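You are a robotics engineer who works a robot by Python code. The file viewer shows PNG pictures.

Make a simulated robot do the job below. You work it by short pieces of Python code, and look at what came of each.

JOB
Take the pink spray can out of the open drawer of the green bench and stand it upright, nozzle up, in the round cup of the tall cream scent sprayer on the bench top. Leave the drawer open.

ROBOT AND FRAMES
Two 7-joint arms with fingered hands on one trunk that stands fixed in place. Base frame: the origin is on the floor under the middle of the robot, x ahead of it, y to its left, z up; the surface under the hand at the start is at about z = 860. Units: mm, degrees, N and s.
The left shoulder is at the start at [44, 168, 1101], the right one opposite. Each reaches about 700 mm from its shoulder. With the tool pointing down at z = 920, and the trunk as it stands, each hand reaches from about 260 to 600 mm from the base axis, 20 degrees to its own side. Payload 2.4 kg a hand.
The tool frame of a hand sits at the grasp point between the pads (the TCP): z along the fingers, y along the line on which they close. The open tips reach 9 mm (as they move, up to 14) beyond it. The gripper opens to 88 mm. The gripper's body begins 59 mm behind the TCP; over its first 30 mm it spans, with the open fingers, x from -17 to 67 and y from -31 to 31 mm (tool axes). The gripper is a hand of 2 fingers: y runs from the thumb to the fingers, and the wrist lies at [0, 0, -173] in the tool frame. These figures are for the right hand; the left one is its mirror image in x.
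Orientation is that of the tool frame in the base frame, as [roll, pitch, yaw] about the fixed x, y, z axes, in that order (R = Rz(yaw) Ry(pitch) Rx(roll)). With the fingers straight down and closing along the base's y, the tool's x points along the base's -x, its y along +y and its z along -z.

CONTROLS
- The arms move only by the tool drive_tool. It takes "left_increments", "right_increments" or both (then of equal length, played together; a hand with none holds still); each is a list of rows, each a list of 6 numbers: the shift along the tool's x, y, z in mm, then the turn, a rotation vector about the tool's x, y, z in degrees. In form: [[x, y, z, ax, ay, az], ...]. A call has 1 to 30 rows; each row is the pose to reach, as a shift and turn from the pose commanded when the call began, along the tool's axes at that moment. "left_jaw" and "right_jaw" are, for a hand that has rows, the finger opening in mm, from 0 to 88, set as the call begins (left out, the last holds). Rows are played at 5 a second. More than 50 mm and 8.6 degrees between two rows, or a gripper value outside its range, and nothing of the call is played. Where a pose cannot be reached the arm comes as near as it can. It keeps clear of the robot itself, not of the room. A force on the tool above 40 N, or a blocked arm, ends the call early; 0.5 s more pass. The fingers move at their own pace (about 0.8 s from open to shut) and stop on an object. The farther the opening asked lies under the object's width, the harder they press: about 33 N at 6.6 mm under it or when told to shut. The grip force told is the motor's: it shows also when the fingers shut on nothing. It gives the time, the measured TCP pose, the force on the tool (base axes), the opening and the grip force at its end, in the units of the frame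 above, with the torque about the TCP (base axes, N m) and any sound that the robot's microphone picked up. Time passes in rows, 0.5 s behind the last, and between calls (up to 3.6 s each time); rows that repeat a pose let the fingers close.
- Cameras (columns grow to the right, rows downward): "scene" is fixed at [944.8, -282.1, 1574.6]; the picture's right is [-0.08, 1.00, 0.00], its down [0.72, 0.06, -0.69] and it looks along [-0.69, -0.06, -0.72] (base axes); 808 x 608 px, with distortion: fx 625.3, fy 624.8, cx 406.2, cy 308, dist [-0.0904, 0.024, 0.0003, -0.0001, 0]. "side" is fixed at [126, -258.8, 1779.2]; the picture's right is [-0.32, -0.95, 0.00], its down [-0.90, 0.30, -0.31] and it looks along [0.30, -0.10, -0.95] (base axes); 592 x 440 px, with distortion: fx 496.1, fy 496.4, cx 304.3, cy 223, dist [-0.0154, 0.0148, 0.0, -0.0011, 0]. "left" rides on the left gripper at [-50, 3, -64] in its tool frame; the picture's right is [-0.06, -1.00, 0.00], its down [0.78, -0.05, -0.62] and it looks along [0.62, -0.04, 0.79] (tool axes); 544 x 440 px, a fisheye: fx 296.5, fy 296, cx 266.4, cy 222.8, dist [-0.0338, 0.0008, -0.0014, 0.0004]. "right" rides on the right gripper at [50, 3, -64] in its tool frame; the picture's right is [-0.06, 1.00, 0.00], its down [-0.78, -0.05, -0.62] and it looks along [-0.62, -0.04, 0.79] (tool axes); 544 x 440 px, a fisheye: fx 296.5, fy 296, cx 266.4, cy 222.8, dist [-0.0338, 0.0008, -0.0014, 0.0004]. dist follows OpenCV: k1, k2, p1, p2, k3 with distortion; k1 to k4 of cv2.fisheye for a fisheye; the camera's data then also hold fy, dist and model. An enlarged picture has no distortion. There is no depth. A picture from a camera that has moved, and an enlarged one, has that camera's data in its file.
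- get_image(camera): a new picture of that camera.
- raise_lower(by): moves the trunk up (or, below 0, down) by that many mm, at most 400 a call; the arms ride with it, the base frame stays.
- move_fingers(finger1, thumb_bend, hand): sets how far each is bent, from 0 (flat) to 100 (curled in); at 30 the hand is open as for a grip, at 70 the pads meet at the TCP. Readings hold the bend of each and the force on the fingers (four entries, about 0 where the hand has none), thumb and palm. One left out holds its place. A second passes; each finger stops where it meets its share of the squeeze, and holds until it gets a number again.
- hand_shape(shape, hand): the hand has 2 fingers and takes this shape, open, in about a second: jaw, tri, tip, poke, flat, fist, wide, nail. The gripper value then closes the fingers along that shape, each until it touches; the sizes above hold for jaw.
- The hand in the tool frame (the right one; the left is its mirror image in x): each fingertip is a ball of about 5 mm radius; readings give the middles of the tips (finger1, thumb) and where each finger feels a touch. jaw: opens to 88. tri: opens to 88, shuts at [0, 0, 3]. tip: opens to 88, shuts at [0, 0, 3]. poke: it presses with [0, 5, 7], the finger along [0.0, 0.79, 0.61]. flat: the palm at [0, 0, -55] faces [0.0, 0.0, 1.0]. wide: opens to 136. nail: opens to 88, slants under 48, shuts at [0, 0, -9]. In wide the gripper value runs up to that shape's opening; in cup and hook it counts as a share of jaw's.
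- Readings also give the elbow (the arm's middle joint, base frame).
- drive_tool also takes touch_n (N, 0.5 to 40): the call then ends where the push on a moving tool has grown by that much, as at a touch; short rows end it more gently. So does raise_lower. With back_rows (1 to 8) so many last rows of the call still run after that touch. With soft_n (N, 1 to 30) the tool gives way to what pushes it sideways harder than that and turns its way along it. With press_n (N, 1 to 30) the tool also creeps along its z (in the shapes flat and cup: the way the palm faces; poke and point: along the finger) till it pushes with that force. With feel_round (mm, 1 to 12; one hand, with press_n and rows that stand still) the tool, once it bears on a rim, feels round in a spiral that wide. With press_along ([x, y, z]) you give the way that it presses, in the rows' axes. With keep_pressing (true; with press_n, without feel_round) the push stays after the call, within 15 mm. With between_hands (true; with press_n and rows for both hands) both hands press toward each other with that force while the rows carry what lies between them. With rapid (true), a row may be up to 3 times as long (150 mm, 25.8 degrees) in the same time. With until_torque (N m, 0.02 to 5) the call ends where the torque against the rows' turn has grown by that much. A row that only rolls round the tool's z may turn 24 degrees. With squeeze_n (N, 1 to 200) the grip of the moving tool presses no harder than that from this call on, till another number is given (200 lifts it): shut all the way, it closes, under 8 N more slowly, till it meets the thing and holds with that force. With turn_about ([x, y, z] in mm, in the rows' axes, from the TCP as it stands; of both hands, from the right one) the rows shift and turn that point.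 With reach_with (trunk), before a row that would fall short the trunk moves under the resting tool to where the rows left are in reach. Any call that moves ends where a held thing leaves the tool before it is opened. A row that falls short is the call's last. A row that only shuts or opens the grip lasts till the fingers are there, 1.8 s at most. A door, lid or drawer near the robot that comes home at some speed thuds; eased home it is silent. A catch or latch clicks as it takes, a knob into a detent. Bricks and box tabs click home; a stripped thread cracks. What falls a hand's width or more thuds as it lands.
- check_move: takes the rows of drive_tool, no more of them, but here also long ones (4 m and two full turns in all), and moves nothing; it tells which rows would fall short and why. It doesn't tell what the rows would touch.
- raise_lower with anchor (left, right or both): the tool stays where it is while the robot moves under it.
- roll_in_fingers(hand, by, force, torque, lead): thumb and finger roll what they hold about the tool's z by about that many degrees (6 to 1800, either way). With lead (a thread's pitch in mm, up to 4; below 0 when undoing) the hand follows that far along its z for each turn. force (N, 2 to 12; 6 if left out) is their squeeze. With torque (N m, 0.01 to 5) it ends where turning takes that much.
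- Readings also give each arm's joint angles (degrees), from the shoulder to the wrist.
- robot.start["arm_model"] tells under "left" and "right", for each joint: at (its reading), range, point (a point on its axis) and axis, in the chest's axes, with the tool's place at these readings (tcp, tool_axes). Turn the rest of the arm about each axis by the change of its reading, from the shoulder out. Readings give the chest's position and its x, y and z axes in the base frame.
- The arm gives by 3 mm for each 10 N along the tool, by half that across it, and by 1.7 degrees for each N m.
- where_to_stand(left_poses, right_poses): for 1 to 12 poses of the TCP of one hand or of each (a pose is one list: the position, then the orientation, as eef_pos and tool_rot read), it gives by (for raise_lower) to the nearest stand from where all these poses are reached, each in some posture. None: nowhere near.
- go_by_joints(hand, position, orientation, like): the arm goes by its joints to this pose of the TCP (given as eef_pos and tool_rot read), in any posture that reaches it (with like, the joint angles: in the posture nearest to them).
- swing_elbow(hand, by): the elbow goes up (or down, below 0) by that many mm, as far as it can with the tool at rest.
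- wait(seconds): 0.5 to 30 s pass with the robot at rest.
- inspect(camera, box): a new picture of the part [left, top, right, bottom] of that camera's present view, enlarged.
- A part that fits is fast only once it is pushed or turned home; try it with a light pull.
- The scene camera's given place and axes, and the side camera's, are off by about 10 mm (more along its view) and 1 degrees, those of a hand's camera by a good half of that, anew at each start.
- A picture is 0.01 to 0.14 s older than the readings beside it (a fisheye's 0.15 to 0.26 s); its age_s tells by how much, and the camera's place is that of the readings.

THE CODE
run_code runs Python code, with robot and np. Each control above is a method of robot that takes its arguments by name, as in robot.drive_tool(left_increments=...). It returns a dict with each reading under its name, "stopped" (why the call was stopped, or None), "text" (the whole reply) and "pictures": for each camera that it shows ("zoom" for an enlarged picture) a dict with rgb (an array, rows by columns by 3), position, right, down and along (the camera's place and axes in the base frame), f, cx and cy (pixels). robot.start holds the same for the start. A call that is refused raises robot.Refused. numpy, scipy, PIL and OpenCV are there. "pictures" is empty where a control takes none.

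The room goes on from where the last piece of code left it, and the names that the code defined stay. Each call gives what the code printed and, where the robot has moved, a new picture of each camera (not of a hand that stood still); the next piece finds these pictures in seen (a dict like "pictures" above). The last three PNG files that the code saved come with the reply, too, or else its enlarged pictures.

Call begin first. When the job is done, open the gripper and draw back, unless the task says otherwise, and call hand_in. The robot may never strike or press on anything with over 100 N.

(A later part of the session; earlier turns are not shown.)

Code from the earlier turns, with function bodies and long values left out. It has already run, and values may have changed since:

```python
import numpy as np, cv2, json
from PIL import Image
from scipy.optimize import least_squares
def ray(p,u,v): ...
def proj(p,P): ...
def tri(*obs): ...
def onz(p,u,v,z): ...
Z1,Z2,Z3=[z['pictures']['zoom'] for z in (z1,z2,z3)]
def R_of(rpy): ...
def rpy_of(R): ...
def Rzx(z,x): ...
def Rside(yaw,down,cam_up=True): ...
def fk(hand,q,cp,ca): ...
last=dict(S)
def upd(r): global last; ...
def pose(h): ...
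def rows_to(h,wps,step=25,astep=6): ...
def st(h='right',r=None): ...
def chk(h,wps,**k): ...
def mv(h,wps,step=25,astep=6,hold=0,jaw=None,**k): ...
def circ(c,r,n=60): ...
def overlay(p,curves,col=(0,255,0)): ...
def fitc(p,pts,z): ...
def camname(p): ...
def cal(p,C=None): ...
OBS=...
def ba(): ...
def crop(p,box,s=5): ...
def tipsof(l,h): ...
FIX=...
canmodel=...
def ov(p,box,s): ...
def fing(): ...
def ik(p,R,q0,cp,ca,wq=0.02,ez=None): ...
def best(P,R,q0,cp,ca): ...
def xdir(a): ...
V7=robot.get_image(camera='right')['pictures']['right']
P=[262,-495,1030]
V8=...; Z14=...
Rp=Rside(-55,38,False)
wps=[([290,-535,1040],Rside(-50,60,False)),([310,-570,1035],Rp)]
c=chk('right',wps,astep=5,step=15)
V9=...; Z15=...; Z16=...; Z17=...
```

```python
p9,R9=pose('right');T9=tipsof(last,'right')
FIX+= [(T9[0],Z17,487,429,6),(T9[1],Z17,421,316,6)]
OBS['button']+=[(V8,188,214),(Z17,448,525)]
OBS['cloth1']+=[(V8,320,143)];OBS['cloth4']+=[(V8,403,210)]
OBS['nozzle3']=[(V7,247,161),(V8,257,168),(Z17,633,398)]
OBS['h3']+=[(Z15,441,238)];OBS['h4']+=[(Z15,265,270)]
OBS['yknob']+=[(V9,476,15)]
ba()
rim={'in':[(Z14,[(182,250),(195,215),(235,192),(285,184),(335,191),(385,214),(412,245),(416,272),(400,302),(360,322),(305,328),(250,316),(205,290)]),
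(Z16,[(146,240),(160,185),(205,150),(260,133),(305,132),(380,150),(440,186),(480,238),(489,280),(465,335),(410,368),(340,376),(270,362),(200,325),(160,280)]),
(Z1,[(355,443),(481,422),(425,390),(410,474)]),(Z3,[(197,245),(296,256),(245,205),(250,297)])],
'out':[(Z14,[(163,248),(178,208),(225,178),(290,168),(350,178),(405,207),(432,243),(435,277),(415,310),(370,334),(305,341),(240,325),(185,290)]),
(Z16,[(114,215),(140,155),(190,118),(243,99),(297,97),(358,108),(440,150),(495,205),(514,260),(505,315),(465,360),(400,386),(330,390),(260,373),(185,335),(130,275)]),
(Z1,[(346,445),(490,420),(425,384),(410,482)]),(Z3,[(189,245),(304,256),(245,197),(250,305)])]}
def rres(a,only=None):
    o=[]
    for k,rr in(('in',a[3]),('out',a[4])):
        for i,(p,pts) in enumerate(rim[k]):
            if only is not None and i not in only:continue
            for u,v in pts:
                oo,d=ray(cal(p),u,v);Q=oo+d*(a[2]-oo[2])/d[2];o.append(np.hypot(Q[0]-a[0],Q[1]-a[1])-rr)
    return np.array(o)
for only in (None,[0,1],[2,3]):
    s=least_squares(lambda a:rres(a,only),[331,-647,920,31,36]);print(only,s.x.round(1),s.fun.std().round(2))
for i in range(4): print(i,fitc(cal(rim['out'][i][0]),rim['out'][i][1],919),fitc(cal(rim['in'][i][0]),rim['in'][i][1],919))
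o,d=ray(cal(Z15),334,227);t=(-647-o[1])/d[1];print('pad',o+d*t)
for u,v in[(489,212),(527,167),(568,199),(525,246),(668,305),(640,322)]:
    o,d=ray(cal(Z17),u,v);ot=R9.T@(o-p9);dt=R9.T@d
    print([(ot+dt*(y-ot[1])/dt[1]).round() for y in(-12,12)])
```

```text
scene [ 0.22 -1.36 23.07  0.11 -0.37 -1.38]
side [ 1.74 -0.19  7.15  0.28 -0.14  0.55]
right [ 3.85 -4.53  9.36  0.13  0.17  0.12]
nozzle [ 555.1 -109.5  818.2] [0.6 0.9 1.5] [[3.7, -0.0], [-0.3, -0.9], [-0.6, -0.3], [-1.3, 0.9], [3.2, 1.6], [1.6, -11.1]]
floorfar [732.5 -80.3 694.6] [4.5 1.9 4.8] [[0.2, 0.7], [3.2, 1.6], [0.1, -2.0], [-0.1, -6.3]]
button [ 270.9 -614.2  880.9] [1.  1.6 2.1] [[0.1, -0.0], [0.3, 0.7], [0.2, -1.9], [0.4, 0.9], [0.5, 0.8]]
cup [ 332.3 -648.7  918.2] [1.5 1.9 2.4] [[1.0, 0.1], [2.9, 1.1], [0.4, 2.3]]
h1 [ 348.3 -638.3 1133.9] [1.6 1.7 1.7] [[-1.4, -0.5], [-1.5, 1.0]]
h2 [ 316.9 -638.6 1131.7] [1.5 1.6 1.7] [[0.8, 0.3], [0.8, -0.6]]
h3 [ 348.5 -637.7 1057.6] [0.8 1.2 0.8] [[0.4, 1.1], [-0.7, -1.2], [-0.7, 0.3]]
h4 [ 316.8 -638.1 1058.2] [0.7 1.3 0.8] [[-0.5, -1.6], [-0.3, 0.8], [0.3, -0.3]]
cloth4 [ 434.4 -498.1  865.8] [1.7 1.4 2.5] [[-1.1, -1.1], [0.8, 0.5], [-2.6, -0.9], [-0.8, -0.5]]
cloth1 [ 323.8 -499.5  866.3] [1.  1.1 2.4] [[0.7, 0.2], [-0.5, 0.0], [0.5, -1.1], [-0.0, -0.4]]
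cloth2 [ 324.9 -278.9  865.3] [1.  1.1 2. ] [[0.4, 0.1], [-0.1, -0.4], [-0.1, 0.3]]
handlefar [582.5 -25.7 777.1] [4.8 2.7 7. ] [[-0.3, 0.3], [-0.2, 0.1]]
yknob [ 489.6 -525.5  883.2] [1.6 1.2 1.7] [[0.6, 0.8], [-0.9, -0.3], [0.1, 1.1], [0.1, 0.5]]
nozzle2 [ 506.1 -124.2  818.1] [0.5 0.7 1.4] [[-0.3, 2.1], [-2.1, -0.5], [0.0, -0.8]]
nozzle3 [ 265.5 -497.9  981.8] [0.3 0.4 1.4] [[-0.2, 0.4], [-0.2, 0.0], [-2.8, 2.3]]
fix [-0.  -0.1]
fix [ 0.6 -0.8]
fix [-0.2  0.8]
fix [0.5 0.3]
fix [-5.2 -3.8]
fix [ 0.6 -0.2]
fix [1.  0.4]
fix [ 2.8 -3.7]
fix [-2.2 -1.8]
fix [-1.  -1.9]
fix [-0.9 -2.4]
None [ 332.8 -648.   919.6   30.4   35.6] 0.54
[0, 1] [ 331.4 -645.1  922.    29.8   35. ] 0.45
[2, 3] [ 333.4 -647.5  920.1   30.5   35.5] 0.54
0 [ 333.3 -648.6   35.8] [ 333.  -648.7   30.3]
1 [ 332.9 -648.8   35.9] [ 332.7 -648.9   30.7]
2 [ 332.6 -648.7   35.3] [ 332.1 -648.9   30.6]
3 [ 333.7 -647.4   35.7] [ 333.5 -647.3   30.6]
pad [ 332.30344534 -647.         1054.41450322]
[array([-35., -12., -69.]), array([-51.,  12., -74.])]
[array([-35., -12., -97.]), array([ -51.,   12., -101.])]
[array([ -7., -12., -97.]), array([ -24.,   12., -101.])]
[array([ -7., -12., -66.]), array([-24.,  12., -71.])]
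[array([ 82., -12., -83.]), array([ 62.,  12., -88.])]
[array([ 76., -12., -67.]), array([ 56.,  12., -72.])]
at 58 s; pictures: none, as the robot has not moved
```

```python
cp=np.array(last['chest position']);ca=last['chest axes'];q0=np.array(last['right_joint angles'])
for dz in (0,60):
 for dn in (30,):
  for P_,yaws in(([265.5,-498,937],(-10,-20,-30,-40)),([333,-648,1002],(-50,-55,-60)),([333,-648,957],(-50,-55,-60))):
    for yaw in yaws:
        q,e,m,pts=best(np.array(P_),Rside(yaw,dn,False),q0,cp+[0,0,dz],ca)
        print(dz,dn,P_,yaw,q.round(),round(e,1),'margin',round(m),'elb',pts[3].round())
for yaw in (-20,-30,-40):
    Rq=Rside(yaw,30,False);Rc=Rside(-55,30,False)
    print(yaw);chk('right',[([265.5,-498,1040],Rq),([265.5,-498,937],Rq),([265.5,-498,1002],Rq),([300,-580,1002],Rc),([333,-648,1002],Rc),([333,-648,957],Rc)],step=25,astep=8)
```

```text
0 30 [265.5, -498, 937] -10 [  62.  127.  -94.  116. -108.   -7.  112.] 0.0 margin 20 elb [ -72. -399. 1170.]
0 30 [265.5, -498, 937] -20 [  95.  131. -106.  122. -132.   20.  129.] 0.0 margin 16 elb [-111. -389. 1088.]
0 30 [265.5, -498, 937] -30 [ 109.  132. -112.  127. -145.   36.  140.] 0.1 margin 15 elb [-111. -383. 1048.]
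0 30 [265.5, -498, 937] -40 [ 115.  131. -116.  131. -156.   50.  152.] 0.1 margin 8 elb [-100. -387. 1032.]
0 30 [333, -648, 1002] -50 [ 112.  105. -103.   87. -135.   46.  139.] 0.0 margin 29 elb [   6. -434. 1077.]
0 30 [333, -648, 1002] -55 [ 125.  104. -112.   88. -141.   53.  143.] 0.0 margin 23 elb [  14. -434. 1065.]
0 30 [333, -648, 1002] -60 [ 125.  102. -114.   88. -145.   57.  150.] 0.0 margin 19 elb [  22. -435. 1068.]
0 30 [333, -648, 957] -50 [ 120.  105. -117.   86. -142.   40.  146.] 0.0 margin 22 elb [   7. -433. 1064.]
0 30 [333, -648, 957] -55 [ 121.  104. -119.   87. -147.   46.  154.] 0.1 margin 17 elb [  14. -434. 1065.]
0 30 [333, -648, 957] -60 [ 120.  102. -119.   87. -150.   50.  161.] 0.1 margin 11 elb [  22. -436. 1070.]
60 30 [265.5, -498, 937] -10 [ 48. 117. -97. 111. -85. -24.  90.] 0.0 margin 30 elb [ -23. -419. 1224.]
60 30 [265.5, -498, 937] -20 [ 114.  133. -125.  117. -138.   20.  121.] 0.1 margin 14 elb [-109. -380. 1089.]
60 30 [265.5, -498, 937] -30 [ 124.  137. -128.  122. -153.   34.  133.] 0.1 margin 10 elb [-107. -367. 1052.]
60 30 [265.5, -498, 937] -40 [ 133.  139. -133.  125. -164.   47.  142.] 0.2 margin 0 elb [ -97. -358. 1024.]
60 30 [333, -648, 1002] -50 [ 120.  105. -121.   85. -145.   38.  150.] 0.1 margin 19 elb [   9. -433. 1122.]
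60 30 [333, -648, 1002] -55 [ 121.  103. -122.   86. -149.   43.  157.] 0.1 margin 15 elb [  16. -434. 1125.]
60 30 [333, -648, 1002] -60 [ 118.  101. -121.   86. -151.   48.  165.] 0.1 margin 7 elb [  25. -436. 1131.]
60 30 [333, -648, 957] -50 [ 139.  107. -141.   82. -152.   35.  153.] 0.1 margin 6 elb [  14. -430. 1096.]
60 30 [333, -648, 957] -55 [ 122.  101. -134.   83. -157.   38.  171.] 0.2 margin 1 elb [  27. -435. 1124.]
60 30 [333, -648, 957] -60 [ 136.  101. -145.   83. -158.   44.  172.] 0.2 margin 0 elb [  32. -434. 1114.]
-20
24 every row is in reach
right fingertips at the last pose, as now bent (base frame): [[374.0, -624.0, 955.0], [293.0, -680.0, 955.0]]
-30
22 every row is in reach
right fingertips at the last pose, as now bent (base frame): [[374.0, -624.0, 955.0], [293.0, -680.0, 955.0]]
-40
22 every row is in reach
right fingertips at the last pose, as now bent (base frame): [[374.0, -624.0, 955.0], [293.0, -680.0, 955.0]]
at 58 s; pictures: scene, side
```

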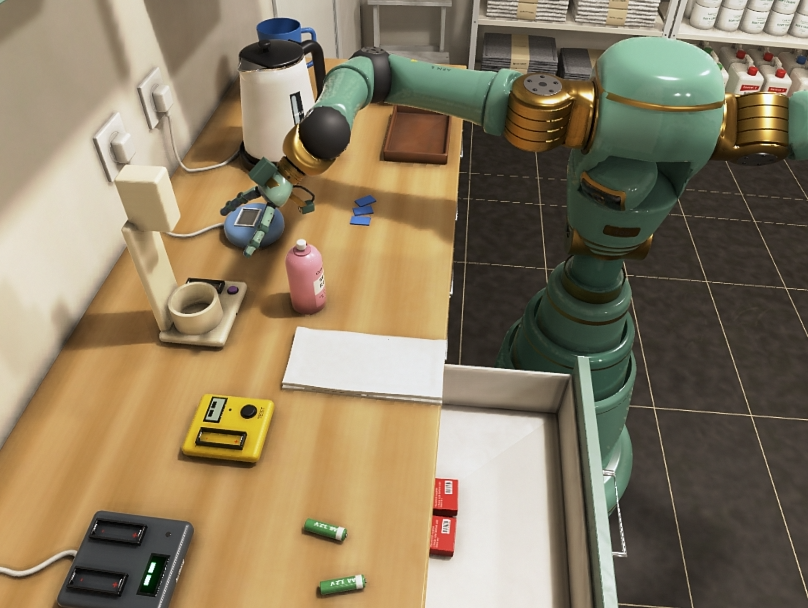

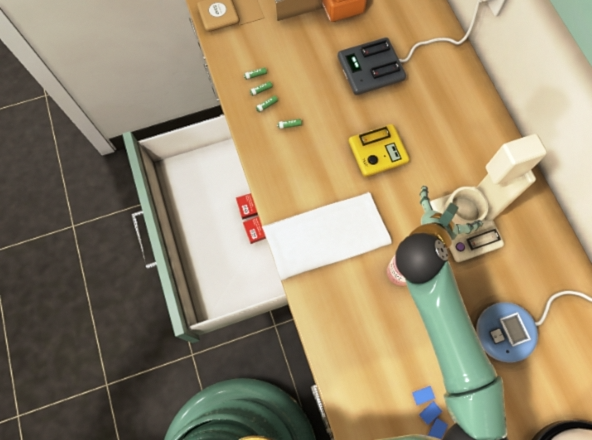

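```python
Rq=Rside(-30,30,False)
CAN=np.array([265.5,-498,860.])
G=CAN+[0,0,75]-Rq@np.array([0,-0.5,3]);print(G)
wps=[([G[0],G[1],1045],Rq),([G[0],G[1],1000],Rq)]
c=chk('right',wps,astep=4,step=12)
if 'every row' in c['text']:
    r=mv('right',wps,astep=4,step=12,hold=3)
    V10=robot.get_image(camera='right')['pictures']['right']
    Image.fromarray(overlay(cal(V10),canmodel(CAN))).save('a.png')
```

```text
[ 263.5        -496.26794919  936.5       ]
12 every row is in reach
right fingertips at the last pose, as now bent (base frame): [[290.0, -456.0, 998.0], [241.0, -542.0, 998.0]]
stopped: None | t 61.6 | pos [264.1, -498.0, 999.2] rot [-179.6, 59.8, 150.2] F [-0.1, 0.5, 0.2] T [0.05, -0.01, -0.02] gap 87.4 grip 0.0
   q [99.3, 132.0, -93.7, 130.2, -131.4, 41.2, 136.2] elbow [-117.1, -391.1, 1083.9] chest [26.5, 1.0, 1099.4] [0.995, 0.0, -0.0999] [-328.0, 522.0]
at 62 s; pictures: scene, right, side, a.png
```

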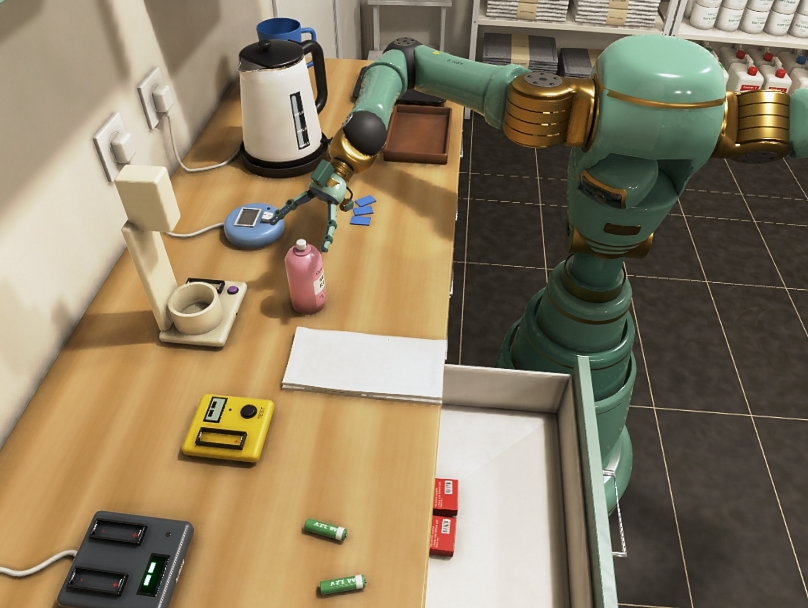

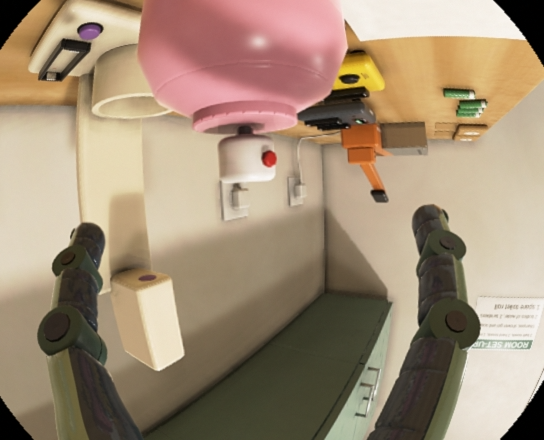

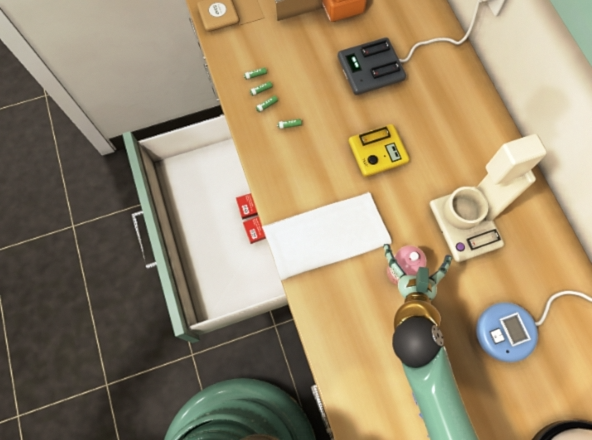

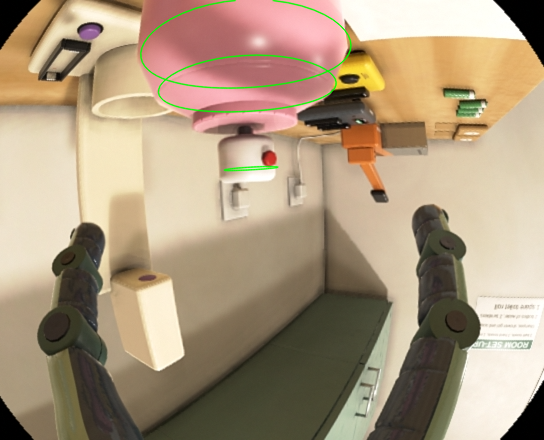

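```python
Z18=robot.inspect(camera='right',box=[180,80,320,220])['pictures']['zoom']
r=mv('right',[(G,Rq)],step=6,hold=3,touch_n=3)
V11=robot.get_image(camera='right')['pictures']['right']
Image.fromarray(overlay(cal(V11),canmodel(CAN))).save('a.png')
Image.fromarray(overlay(cal(Z18),canmodel(CAN))).save('b.png')
```

```text
stopped: None | t 64.9 | pos [263.4, -495.9, 937.9] rot [179.9, 60.2, 149.8] F [-0.1, 0.1, 0.0] T [-0.01, 0.01, -0.01] gap 87.4 grip 0.0
   q [108.0, 133.1, -111.9, 128.5, -147.8, 36.2, 141.8] elbow [-116.3, -384.6, 1053.2] chest [26.5, 1.1, 1099.4] [0.995, 0.0, -0.0999] [-328.0, 522.0]
at 65 s; pictures: scene, right, side, a.png, b.png
```

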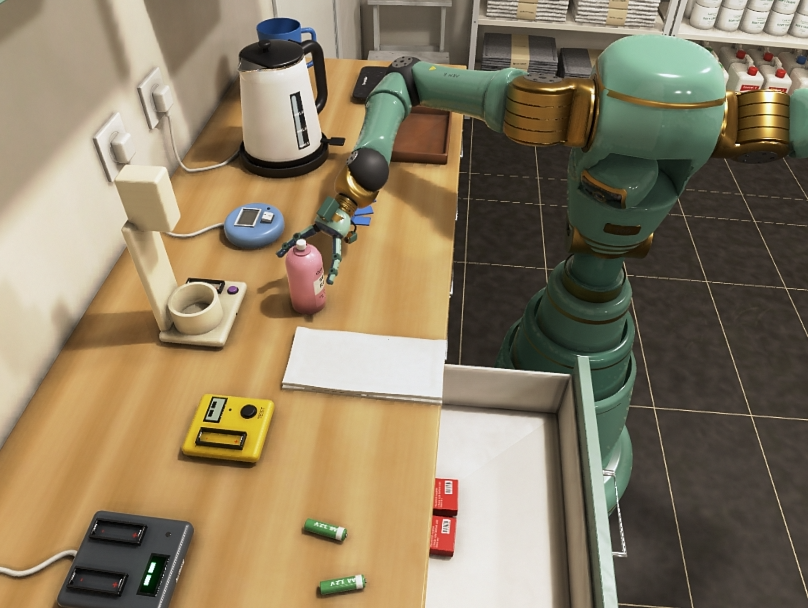

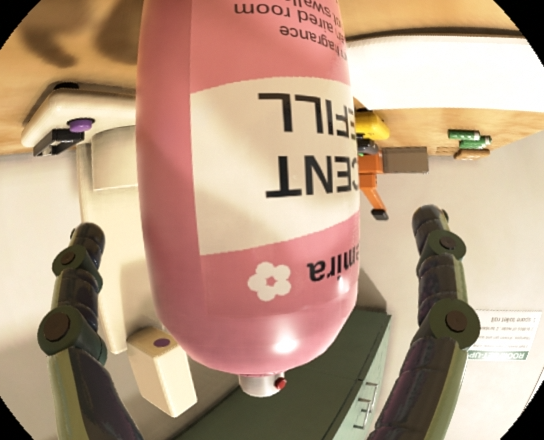

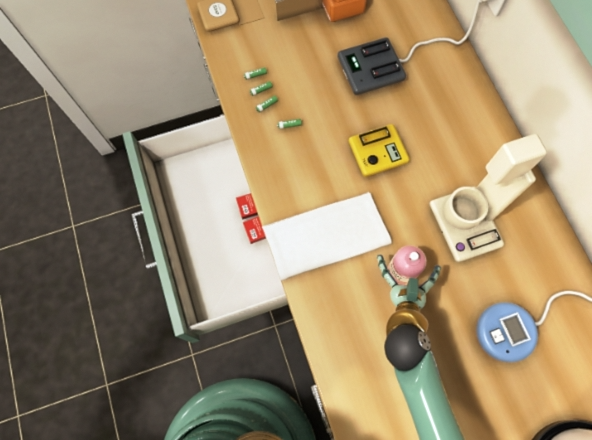

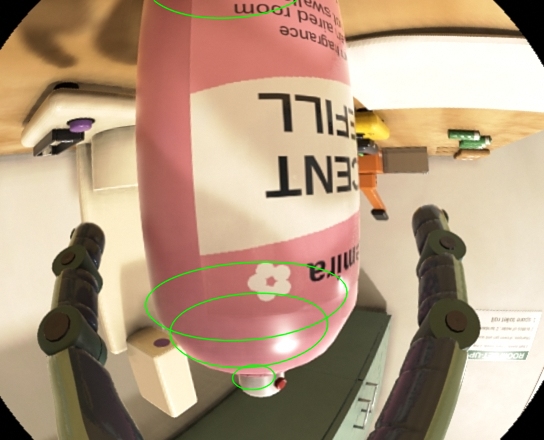

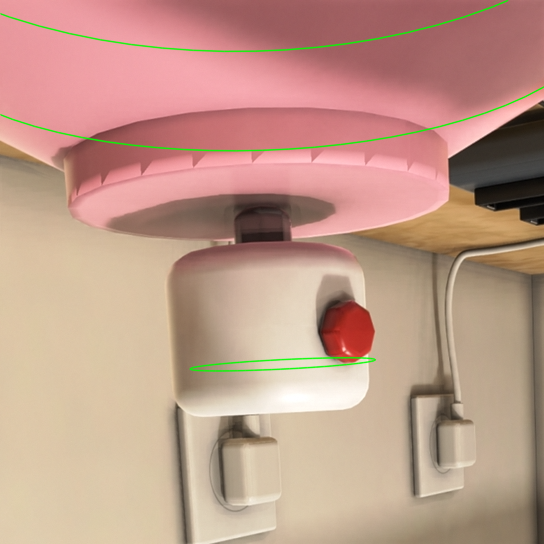

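```python
def edges(p,rows,lo=100,hi=400):
    hsv=cv2.cvtColor(np.ascontiguousarray(p['rgb']),cv2.COLOR_RGB2HSV).astype(int)
    m=((hsv[...,0]>165)|(hsv[...,0]<6))&(hsv[...,1]>45)
    out=[]
    for v in rows:
        xs=np.where(m[v,lo:hi])[0]+lo
        out.append((v,xs.min()-.5,xs.max()+.5))
    return out
E=edges(V11,[10,30,50,70,235,250,270,290]);print(E)
def fitaxis(p,E,c0,tilt=False,r=26.8):
    rays=[ray(cal(p),u,v) for v,a,b in E for u in (a,b)]
    def res(x):
        ax=np.array([x[2],x[3],1]) if tilt else np.array([0,0,1.]);ax=ax/np.linalg.norm(ax)
        c=np.array([x[0],x[1],c0[2]]);o_=[]
        for o,d in rays:
            n=np.cross(d,ax);n/=np.linalg.norm(n);o_.append(abs((o-c)@n)-r)
        return np.array(o_+[x[2]*.01,x[3]*.01])
    s=least_squares(res,[c0[0],c0[1],0,0],loss='soft_l1',f_scale=.3);return s.x,s.fun.round(1)
for t in(False,True):print(fitaxis(V11,E,[265.5,-498,935],t))
p,R=pose('right');x,_=fitaxis(V11,E,[265.5,-498,935]);print('in tool',R.T@(np.array([x[0],x[1],p[2]-1.5])-p))
print('pad',tri((cal(Z15),334,227),(cal(V10),148,278),(cal(V11),162,342)))
print('red',tri((cal(Z18),349,331),(cal(V11),281,383),(cal(V8),266,148)))
```

```text
[(10, np.float64(160.5), np.float64(332.5)), (30, np.float64(151.5), np.float64(336.5)), (50, np.float64(148.5), np.float64(340.5)), (70, np.float64(145.5), np.float64(342.5)), (235, np.float64(145.5), np.float64(357.5)), (250, np.float64(151.5), np.float64(352.5)), (270, np.float64(154.5), np.float64(356.5)), (290, np.float64(158.5), np.float64(354.5))]
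(array([ 270.53977441, -497.69987475,    0.        ,    0.        ]), array([-3. , -0.4, -1. , -0.3, -0.6, -0. , -0.1, -0.2,  1.4,  0.9,  0.4,
       -0.3,  0.3,  0.8,  0.1,  0.4,  0. ,  0. ]))
(array([ 2.69811797e+02, -4.97118752e+02, -4.31954320e-02,  2.44752493e-02]), array([-2. , -0.1, -0.1, -0. ,  0.2,  0.2,  0.5, -0.1,  1.1,  0.5,  0. ,
       -0.8, -0.1,  0.2, -0.4, -0.2, -0. ,  0. ]))
in tool [-2.21498927  2.02384137  6.88939884]
pad (array([ 332.6, -646.9, 1054.2]), [0.4, 1.4, 1.7])
red (array([ 263.6, -489.2,  981.3]), [1.8, 1.9, 0.1])
at 65 s; pictures: none, as the robot has not moved
```

```python
def gedge(p,v,u0,w=7):
    im=cv2.GaussianBlur(np.ascontiguousarray(p['rgb']).astype(np.float32),(0,0),0.8)
    g=np.linalg.norm(im[v-1:v+2,u0-w+1:u0+w+2].mean(0)-im[v-1:v+2,u0-w-1:u0+w].mean(0),axis=1)
    i=int(np.clip(g.argmax(),1,len(g)-2));dd=0.5*(g[i-1]-g[i+1])/(g[i-1]-2*g[i]+g[i+1])
    return round(float(u0-w+i+dd),1)
E=[(v,gedge(V11,v,a),gedge(V11,v,b)) for v,a,b in[(10,143,337),(25,141,340),(45,139,344),(60,138,346),(150,136,357),(200,139,359),(235,143,359),(255,146,359),(280,150,358)]];print(E)
for t in(False,True):print(fitaxis(V11,E,[265.5,-498,935],t))
x,_=fitaxis(V11,E,[265.5,-498,935]);print('in tool',R.T@(np.array([x[0],x[1],p[2]-1.5])-p))
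im=overlay(cal(V11),canmodel(np.array([x[0],x[1],863])))
for v,a,b in E:
    for u in(a,b):cv2.circle(im,(int(round(u)),v),1,(0,0,255),-1)
Image.fromarray(cv2.resize(im,None,fx=2,fy=2,interpolation=cv2.INTER_CUBIC)).save('a.png')
```

```text
[(10, 141.9, 333.1), (25, 140.0, 340.5), (45, 137.8, 346.7), (60, 136.8, 346.7), (150, 135.7, 356.9), (200, 139.0, 359.2), (235, 142.4, 357.8), (255, 145.2, 357.7), (280, 149.8, 357.6)]
(array([ 266.32823668, -495.41781066,    0.        ,    0.        ]), array([ 0.1, -1.4,  0.1, -0.1,  0.1,  0.6,  0.1,  0. , -0. ,  0.3, -0.1,
        0.3, -0.1, -0.2, -0.1, -0.1, -0.3, -0. ,  0. ,  0. ]))
(array([ 2.66482950e+02, -4.95443793e+02,  5.87032873e-03, -4.89710724e-04]), array([-0.1, -1.3, -0. , -0.1,  0. ,  0.6,  0. ,  0.1,  0. ,  0.3, -0. ,
        0.3,  0.1, -0.2,  0. , -0.2, -0.1, -0. ,  0. , -0. ]))
in tool [0.16444735 1.88493597 2.73441952]
at 65 s; pictures: a.png
```

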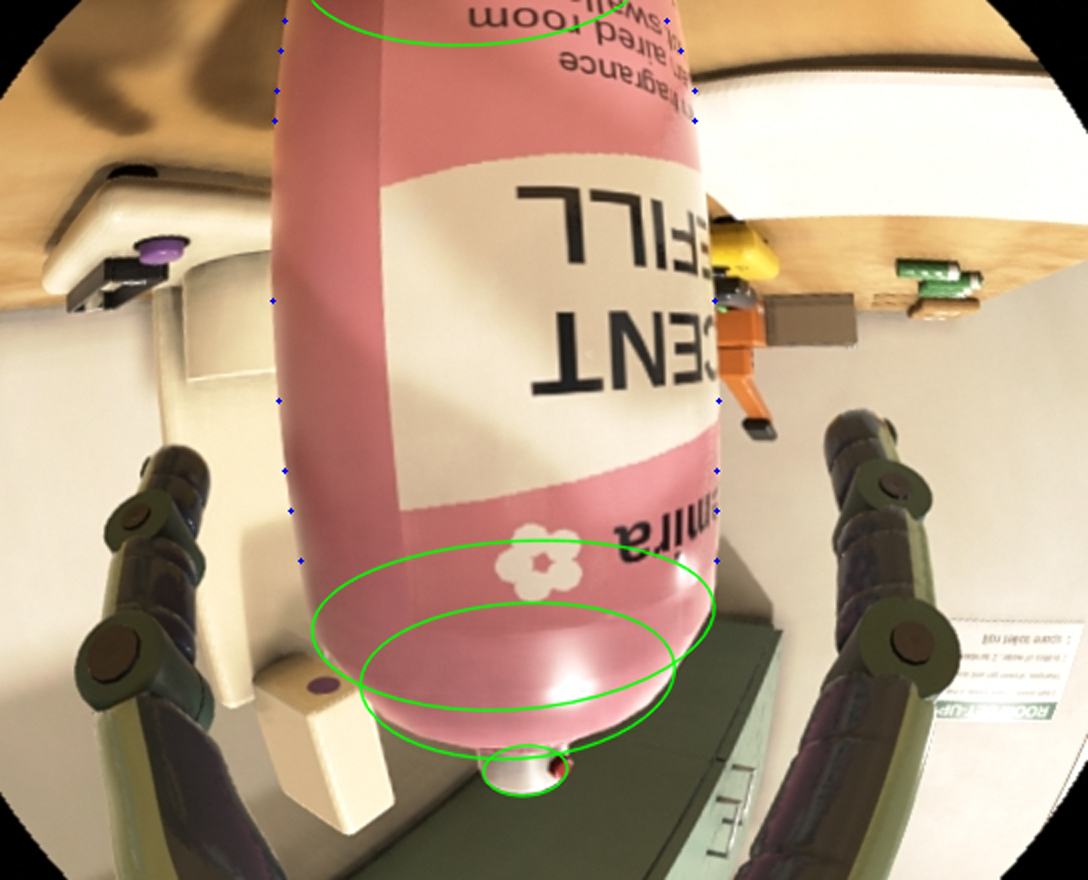

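```python
r=upd(robot.drive_tool(right_increments=[[0,1.5,0,0,0,0]]*2));st()
r=upd(robot.drive_tool(right_increments=[[0]*6]*8,right_jaw=0,squeeze_n=25));st();fing()
pg,Rgr=pose('right')
V12=robot.get_image(camera='right')['pictures']['right']
r=mv('right',[(pg+[0,0,20],None)],step=4,hold=4);fing()
V13=robot.get_image(camera='right')['pictures']['right']
Image.fromarray(np.hstack([V12['rgb'],V13['rgb']])).save('a.png')
```

```text
stopped: None | t 65.4 | pos [262.9, -495.0, 935.7] rot [179.9, 60.2, 149.8] F [1.0, 0.1, 0.0] T [-0.02, 0.01, -0.03] gap 87.4 grip 0.1
   q [108.3, 133.0, -112.3, 128.5, -148.1, 36.4, 142.0] elbow [-115.2, -380.5, 1050.6] chest [26.6, 1.0, 1099.4] [0.995, 0.0, -0.0999] [-328.0, 522.0]
stopped: None | t 69.4 | pos [262.8, -494.7, 935.8] rot [179.9, 60.2, 149.8] F [0.6, 0.1, -0.9] T [0.01, 0.0, -0.01] gap 43.3 grip 24.8
   q [108.3, 133.0, -112.3, 128.6, -148.1, 36.5, 142.0] elbow [-115.2, -380.5, 1050.6] chest [26.5, 0.9, 1099.4] [0.995, 0.0001, -0.0999] [-328.0, 522.0]
{'right_finger forces': [25.4, 0.0, 0.1, 0.1, 25.9, 0.1], 'right_fingertips': [[-0.1, 24.6, 2.9], [-0.2, -31.0, 2.7]], 'right_touch': [[0.4, 22.8, 3.1], [-0.4, -28.8, 3.8]], 'right_mean force': [-0.11, -0.21, -0.01]}
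stopped: None | t 71.3 | pos [264.2, -494.5, 957.4] rot [179.9, 60.2, 149.8] F [0.1, 0.4, -1.3] T [0.03, -0.01, -0.01] gap 43.3 grip 25.0
   q [105.7, 132.8, -106.7, 129.8, -143.1, 38.1, 140.4] elbow [-116.4, -383.6, 1058.8] chest [26.6, 0.9, 1099.4] [0.995, 0.0001, -0.1] [-328.0, 522.0]
{'right_finger forces': [25.7, 0.0, 0.0, 0.0, 25.7, 0.0], 'right_fingertips': [[-0.1, 24.6, 2.9], [-0.2, -31.0, 2.7]], 'right_touch': [[-0.9, 23.3, 3.2], [0.3, -28.7, 3.2]], 'right_mean force': [0.05, 0.32, -1.8]}
at 71 s; pictures: scene, right, side, a.png
```

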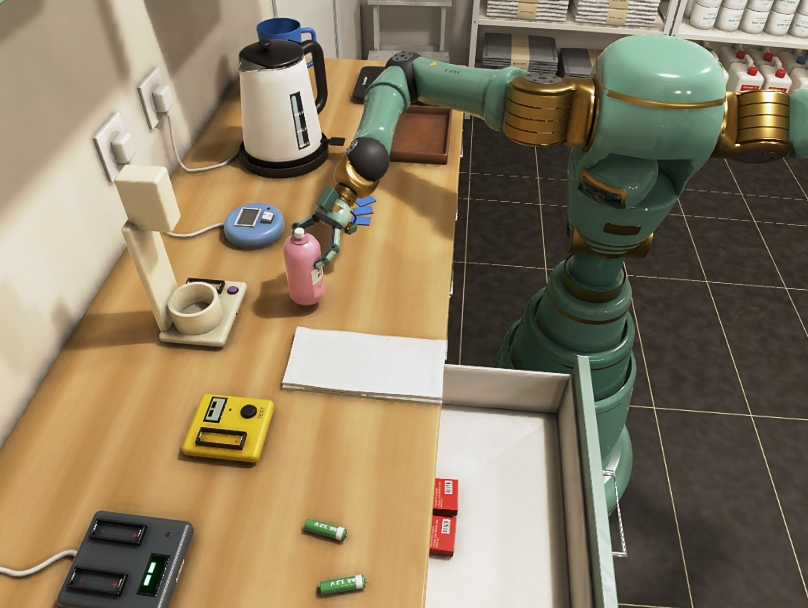

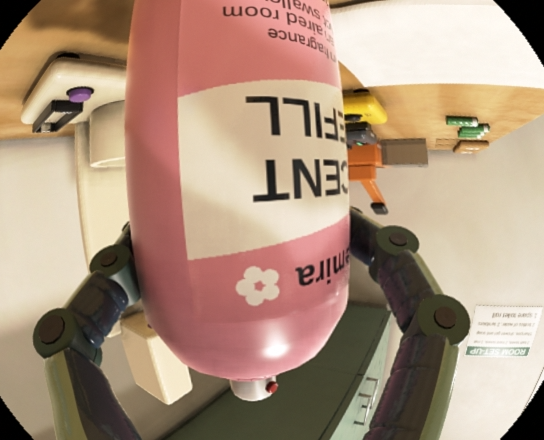

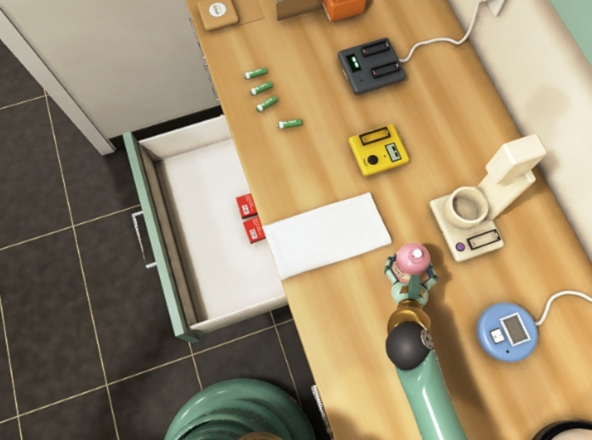

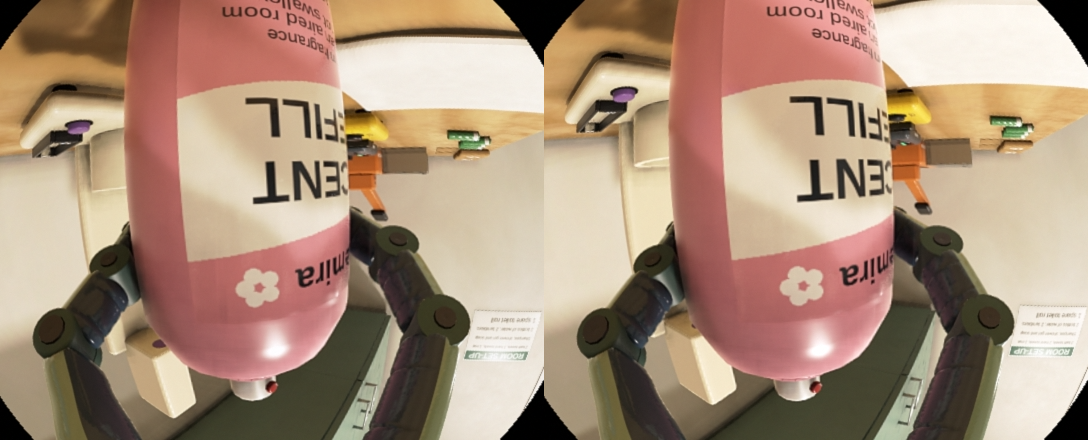

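```python
def canfit(V,show=None):
    E=[(v,gedge(V,v,a,4),gedge(V,v,b,4)) for v,a,b in[(25,130,330),(45,128,334),(60,127,337),(80,126,340),(150,126,347),(200,129,350),(265,137,349),(290,142,348)]]
    p,R=pose('right')
    x,f=fitaxis(V,E,[p[0],p[1],p[2]-1.5],True)
    c=np.array([x[0],x[1],p[2]-1.5]);ax=np.array([x[2],x[3],1.])
    print('axis',c.round(1),'tilt deg',np.degrees(x[2:4]).round(1),'in tool',(R.T@(c-p)).round(1),'bottom',(c-ax*74).round(1),f)
    return c,ax,E
c,ax,E=canfit(V13);print(E)
Rc=Rside(-52,30,False)
OFF=np.array([0,-2.8,3.0])
CUP=np.array([332.8,-648.0])
def tcp_for(xy,z,R=Rc):
    o=R@OFF;return np.array([xy[0]-o[0],xy[1]-o[1],z])
p,R=pose('right')
wps=[([p[0],p[1],1008],Rq),(tcp_for([325,-565],1008),Rc),(tcp_for([332.8,-580],1005),Rc)]
c=chk('right',wps,step=10,astep=3)
if 'every row' in c['text']:
    r=mv('right',wps,step=10,astep=3,hold=3);fing()
    V14=robot.get_image(camera='right')['pictures']['right'];canfit(V14)
    Z19=robot.inspect(camera='scene',box=[110,150,330,360])['pictures']['zoom']
    Z20=robot.inspect(camera='side',box=[400,130,560,280])['pictures']['zoom']
```

```text
axis [ 264.9 -497.8  955.9] tilt deg [-0.   0.2] in tool [ 0.2 -2.5  2.7] bottom [ 264.9 -498.   881.9] [ 0.  -0.1  0.1 -0.1  0.1 -0.3 -0.2  0.4 -0.1  0.3 -0.   0.2  0.1 -0.5
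 -0.  -0.  -0.   0. ]
[(25, 130.2, 330.8), (45, 127.8, 333.8), (60, 126.3, 335.3), (80, 126.2, 340.4), (150, 124.9, 346.6), (200, 127.6, 348.9), (265, 134.8, 346.5), (290, 139.7, 348.0)]
18 every row is in reach
right fingertips at the last pose, as now bent (base frame): [[354.0, -563.0, 1003.0], [310.0, -597.0, 1003.0]]
stopped: None | t 76.0 | pos [333.3, -576.4, 1003.7] rot [179.8, 59.8, 128.0] F [0.8, -0.4, -2.7] T [0.03, 0.0, -0.04] gap 43.3 grip 25.1
   q [104.4, 108.0, -97.1, 108.5, -145.1, 59.3, 157.3] elbow [-13.5, -434.4, 1085.6] chest [27.5, -0.8, 1099.4] [0.9949, 0.0001, -0.1006] [-328.0, 522.0]
{'right_finger forces': [25.5, 0.0, 0.0, 0.0, 25.5, 0.0], 'right_fingertips': [[-0.1, 24.6, 2.9], [-0.2, -31.0, 2.7]], 'right_touch': [[0.0, 23.0, 2.9], [-0.4, -28.4, 3.0]], 'right_mean force': [-0.08, -0.17, -1.59]}
axis [ 332.8 -580.  1002.2] tilt deg [ 0.3 -0.3] in tool [ 0.  -2.6  2.9] bottom [ 332.4 -579.5  928.2] [ 0.1 -0.7 -0.1  0.4 -0.  -0.2 -0.1  0.3  0.   0.1  0.  -0.1  0.2 -0.3
 -0.1  0.1  0.  -0. ]
at 76 s; pictures: scene, right, side, 132_zoom.png, 133_zoom.png
```

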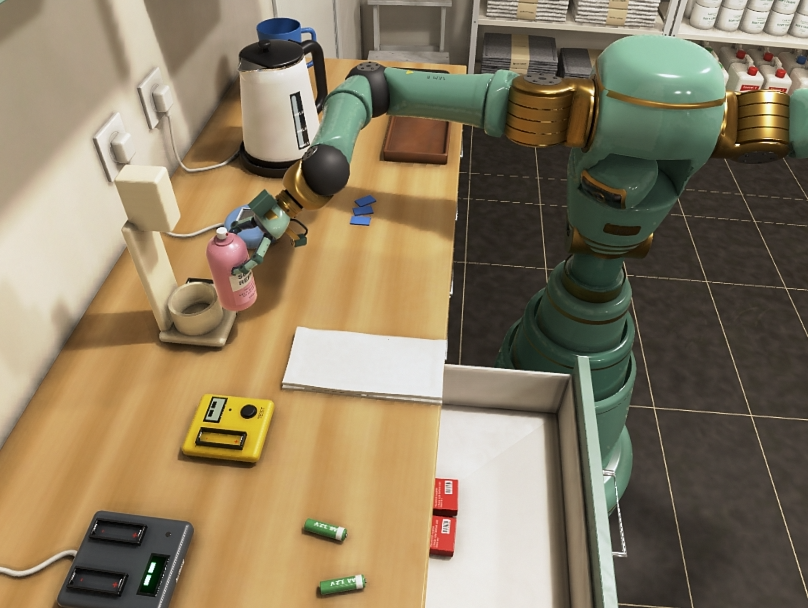

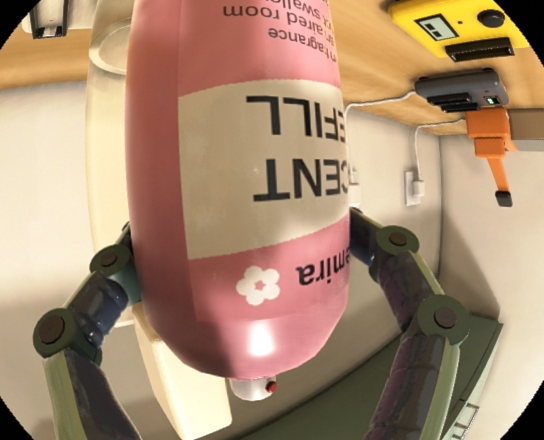

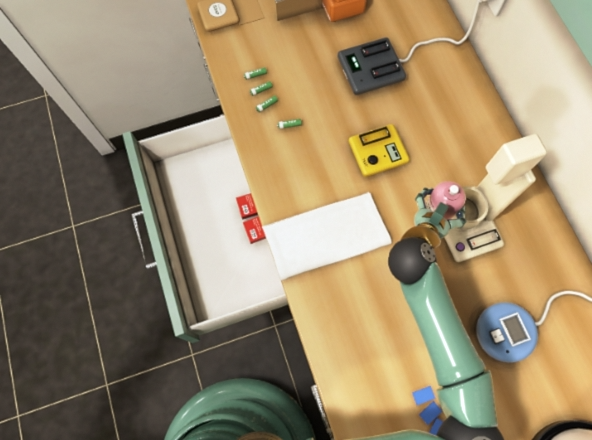

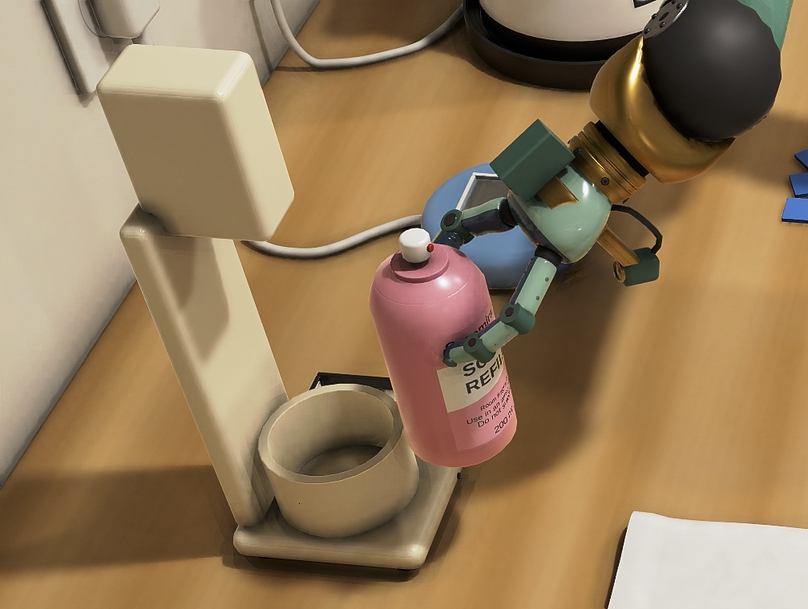

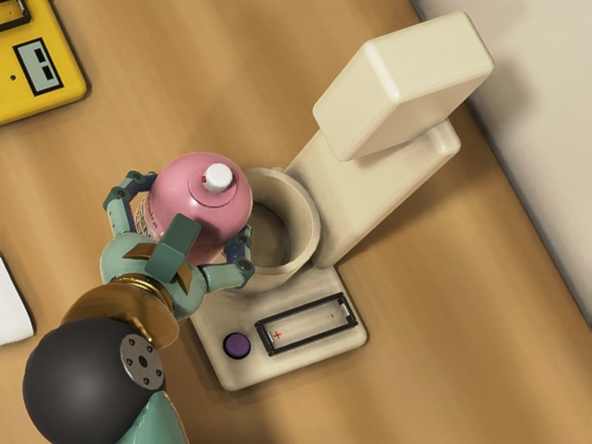

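```python
print('nozzle fixed cams',tri((cal(Z19),415,236),(cal(Z20),219,176)))
for z in(924,928,932):print(z,fitc(cal(Z19),[(414,452),(435,464),(460,467),(490,460),(510,444),(517,425)],z))
r=mv('right',[(tcp_for([332.8,-614],1004),Rc)],step=4,hold=2,touch_n=2)
if r['stopped'] is None:
    r=mv('right',[(tcp_for([332.8,-614],989),Rc)],step=1,touch_n=2)
    r=upd(robot.wait(seconds=0.6));st();fing()
    V15=robot.get_image(camera='right')['pictures']['right'];canfit(V15)
    Z21=robot.inspect(camera='scene',box=[110,150,330,360])['pictures']['zoom']
    Z22=robot.inspect(camera='right',box=[140,300,320,440])['pictures']['zoom']
```

```text
nozzle fixed cams (array([ 332.1, -577.4, 1051.7]), [0.4, 0.4])
924 [ 327.9 -580.4   26.7]
928 [ 331.8 -578.5   26.5]
932 [ 335.5 -576.7   26.3]
stopped: None | t 78.4 | pos [333.7, -609.4, 1005.1] rot [-179.7, 60.2, 128.0] F [-0.4, 0.1, -1.4] T [0.03, -0.02, 0.01] gap 43.3 grip 25.5
   q [103.6, 106.6, -96.6, 100.2, -142.8, 53.7, 152.9] elbow [-5.5, -434.4, 1087.2] chest [27.5, -0.9, 1099.4] [0.9949, 0.0001, -0.1006] [-328.0, 522.0]
stopped: stopped in row 11 (right hand): the force on the tool changed by as much as was asked; the commanded pose now lies on the row's line, as far along as the tool got | t 81.1 | pos [333.1, -612.1, 997.7] rot [-179.7, 60.1, 128.1] F [-0.1, 0.7, -1.9] T [-0.01, 0.01, 0.0] gap 43.3 grip 24.8
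   q [103.0, 106.6, -97.8, 99.8, -143.8, 52.5, 154.3] elbow [-5.5, -434.4, 1087.2] chest [27.5, -0.9, 1099.4] [0.9949, 0.0001, -0.1006] [-328.0, 522.0]
stopped: None | t 81.7 | pos [333.0, -612.1, 997.8] rot [-179.6, 60.2, 128.0] F [0.1, 0.4, -0.9] T [0.02, 0.03, 0.0] gap 43.3 grip 25.3
   q [103.1, 106.6, -97.8, 99.8, -143.8, 52.4, 154.3] elbow [-5.5, -434.4, 1087.2] chest [27.5, -0.9, 1099.4] [0.9949, 0.0001, -0.1006] [-328.0, 522.0]
{'right_finger forces': [25.5, 0.0, 0.0, 0.0, 25.5, 0.0], 'right_fingertips': [[-0.1, 24.6, 2.9], [-0.2, -31.0, 2.7]], 'right_touch': [[0.1, 22.9, 2.8], [-0.4, -29.1, 2.3]], 'right_mean force': [-0.19, -0.2, -1.93]}
axis [ 332.3 -614.5  996.3] tilt deg [ 0.3 -0. ] in tool [ 0.6 -2.   2. ] bottom [ 331.9 -614.5  922.3] [ 0.  -0.2  0.   0.3  0.2 -0.6 -0.2  0.2 -0.1 -0.1 -0.   1.1  0.1 -0.4
 -0.   0.   0.  -0. ]
at 82 s; pictures: scene, right, side, 139_zoom.png, 140_zoom.png
```

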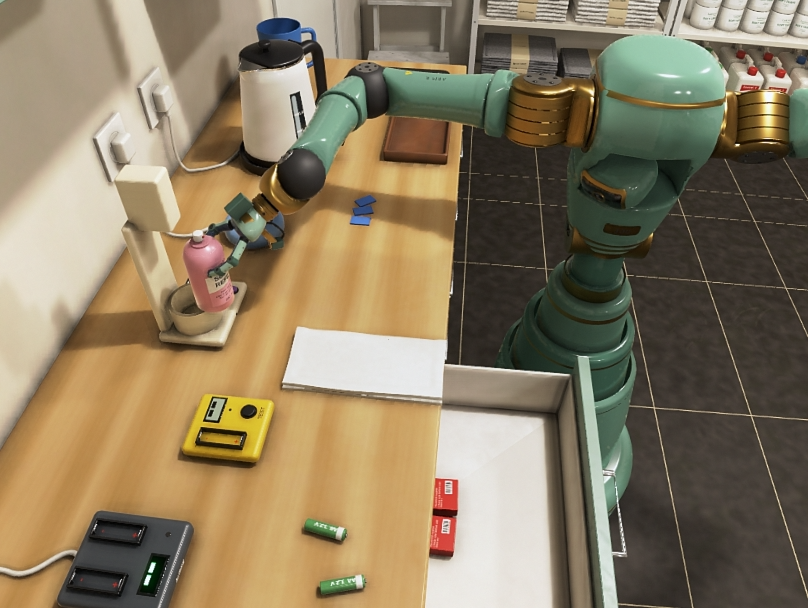

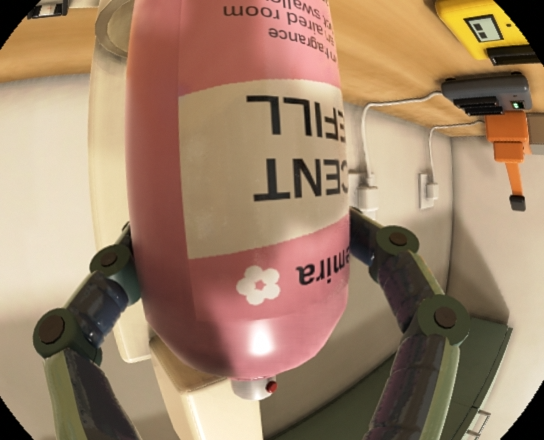

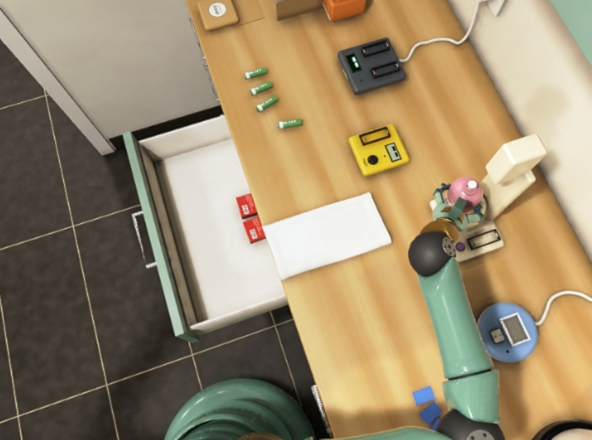

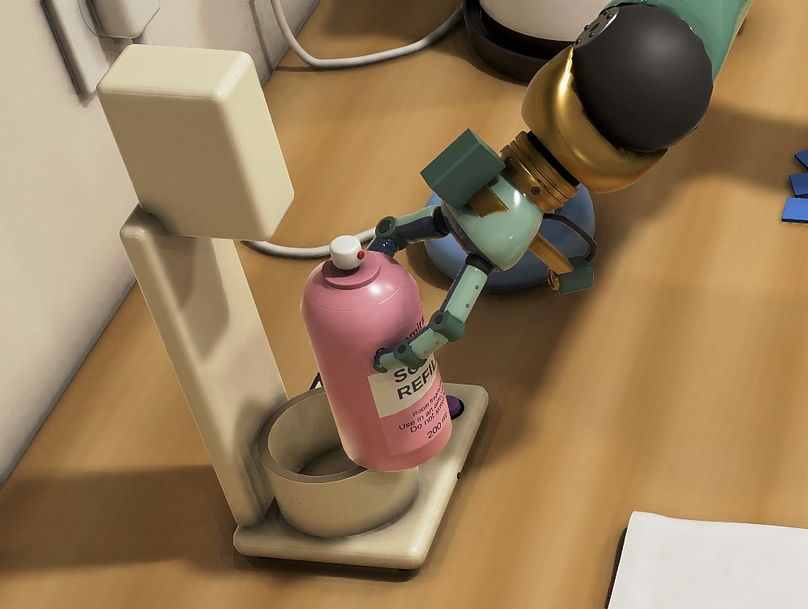

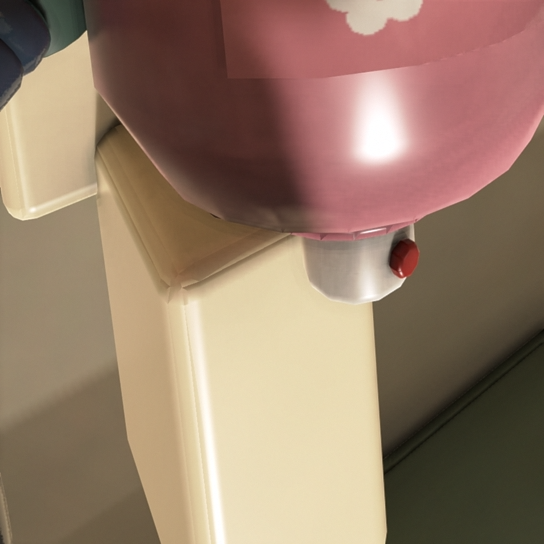

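```python
def rel(ds,step=2,hold=0,**k):
    p,R=pose('right');w=[];cur=p.copy()
    for d in ds: cur=cur+np.array(d,float);w.append((cur.copy(),R))
    return mv('right',w,step=step,hold=hold,**k)
r=rel([[0,0,2]],hold=2)
r=rel([[0.4,-33.3,0]],step=2,hold=2,touch_n=2);fing()
V16=robot.get_image(camera='right')['pictures']['right'];canfit(V16)
Z23=robot.inspect(camera='scene',box=[120,200,290,360])['pictures']['zoom']
Z24=robot.inspect(camera='right',box=[140,300,320,440])['pictures']['zoom']
Z25=robot.inspect(camera='side',box=[420,140,540,260])['pictures']['zoom']
```

```text
stopped: None | t 82.5 | pos [332.4, -610.4, 999.1] rot [-179.9, 60.1, 128.4] F [0.3, -0.5, -1.9] T [-0.01, -0.01, -0.02] gap 43.3 grip 25.5
   q [103.1, 106.8, -97.3, 99.9, -143.1, 52.3, 153.4] elbow [-5.0, -434.6, 1085.7] chest [27.5, -0.9, 1099.4] [0.9949, 0.0001, -0.1006] [-328.0, 522.0]
stopped: None | t 86.5 | pos [334.6, -643.0, 997.6] rot [-179.7, 59.9, 128.5] F [-0.8, 0.3, -2.6] T [-0.01, 0.0, 0.03] gap 43.3 grip 25.7
   q [102.1, 104.5, -96.7, 90.0, -138.6, 46.2, 147.3] elbow [5.0, -436.5, 1092.3] chest [27.5, -1.0, 1099.4] [0.9949, 0.0001, -0.1006] [-328.0, 522.0]
{'right_finger forces': [25.5, 0.0, 0.1, 0.0, 25.5, 0.0], 'right_fingertips': [[-0.1, 24.6, 2.9], [-0.2, -31.0, 2.7]], 'right_touch': [[0.3, 23.1, 3.7], [-0.2, -29.4, 3.2]], 'right_mean force': [-0.14, -0.12, -2.22]}
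axis [ 333.9 -647.7  996.1] tilt deg [0.2 0.1] in tool [-0.3 -3.5  3.6] bottom [ 333.6 -647.8  922.1] [-0.  -0.7 -0.   0.3 -0.  -0.1 -0.   0.2  0.1  0.   0.1  0.   0.1 -0.3
 -0.3  0.1  0.   0. ]
at 87 s; pictures: scene, right, side, 145_zoom.png, 146_zoom.png, 147_zoom.png
```

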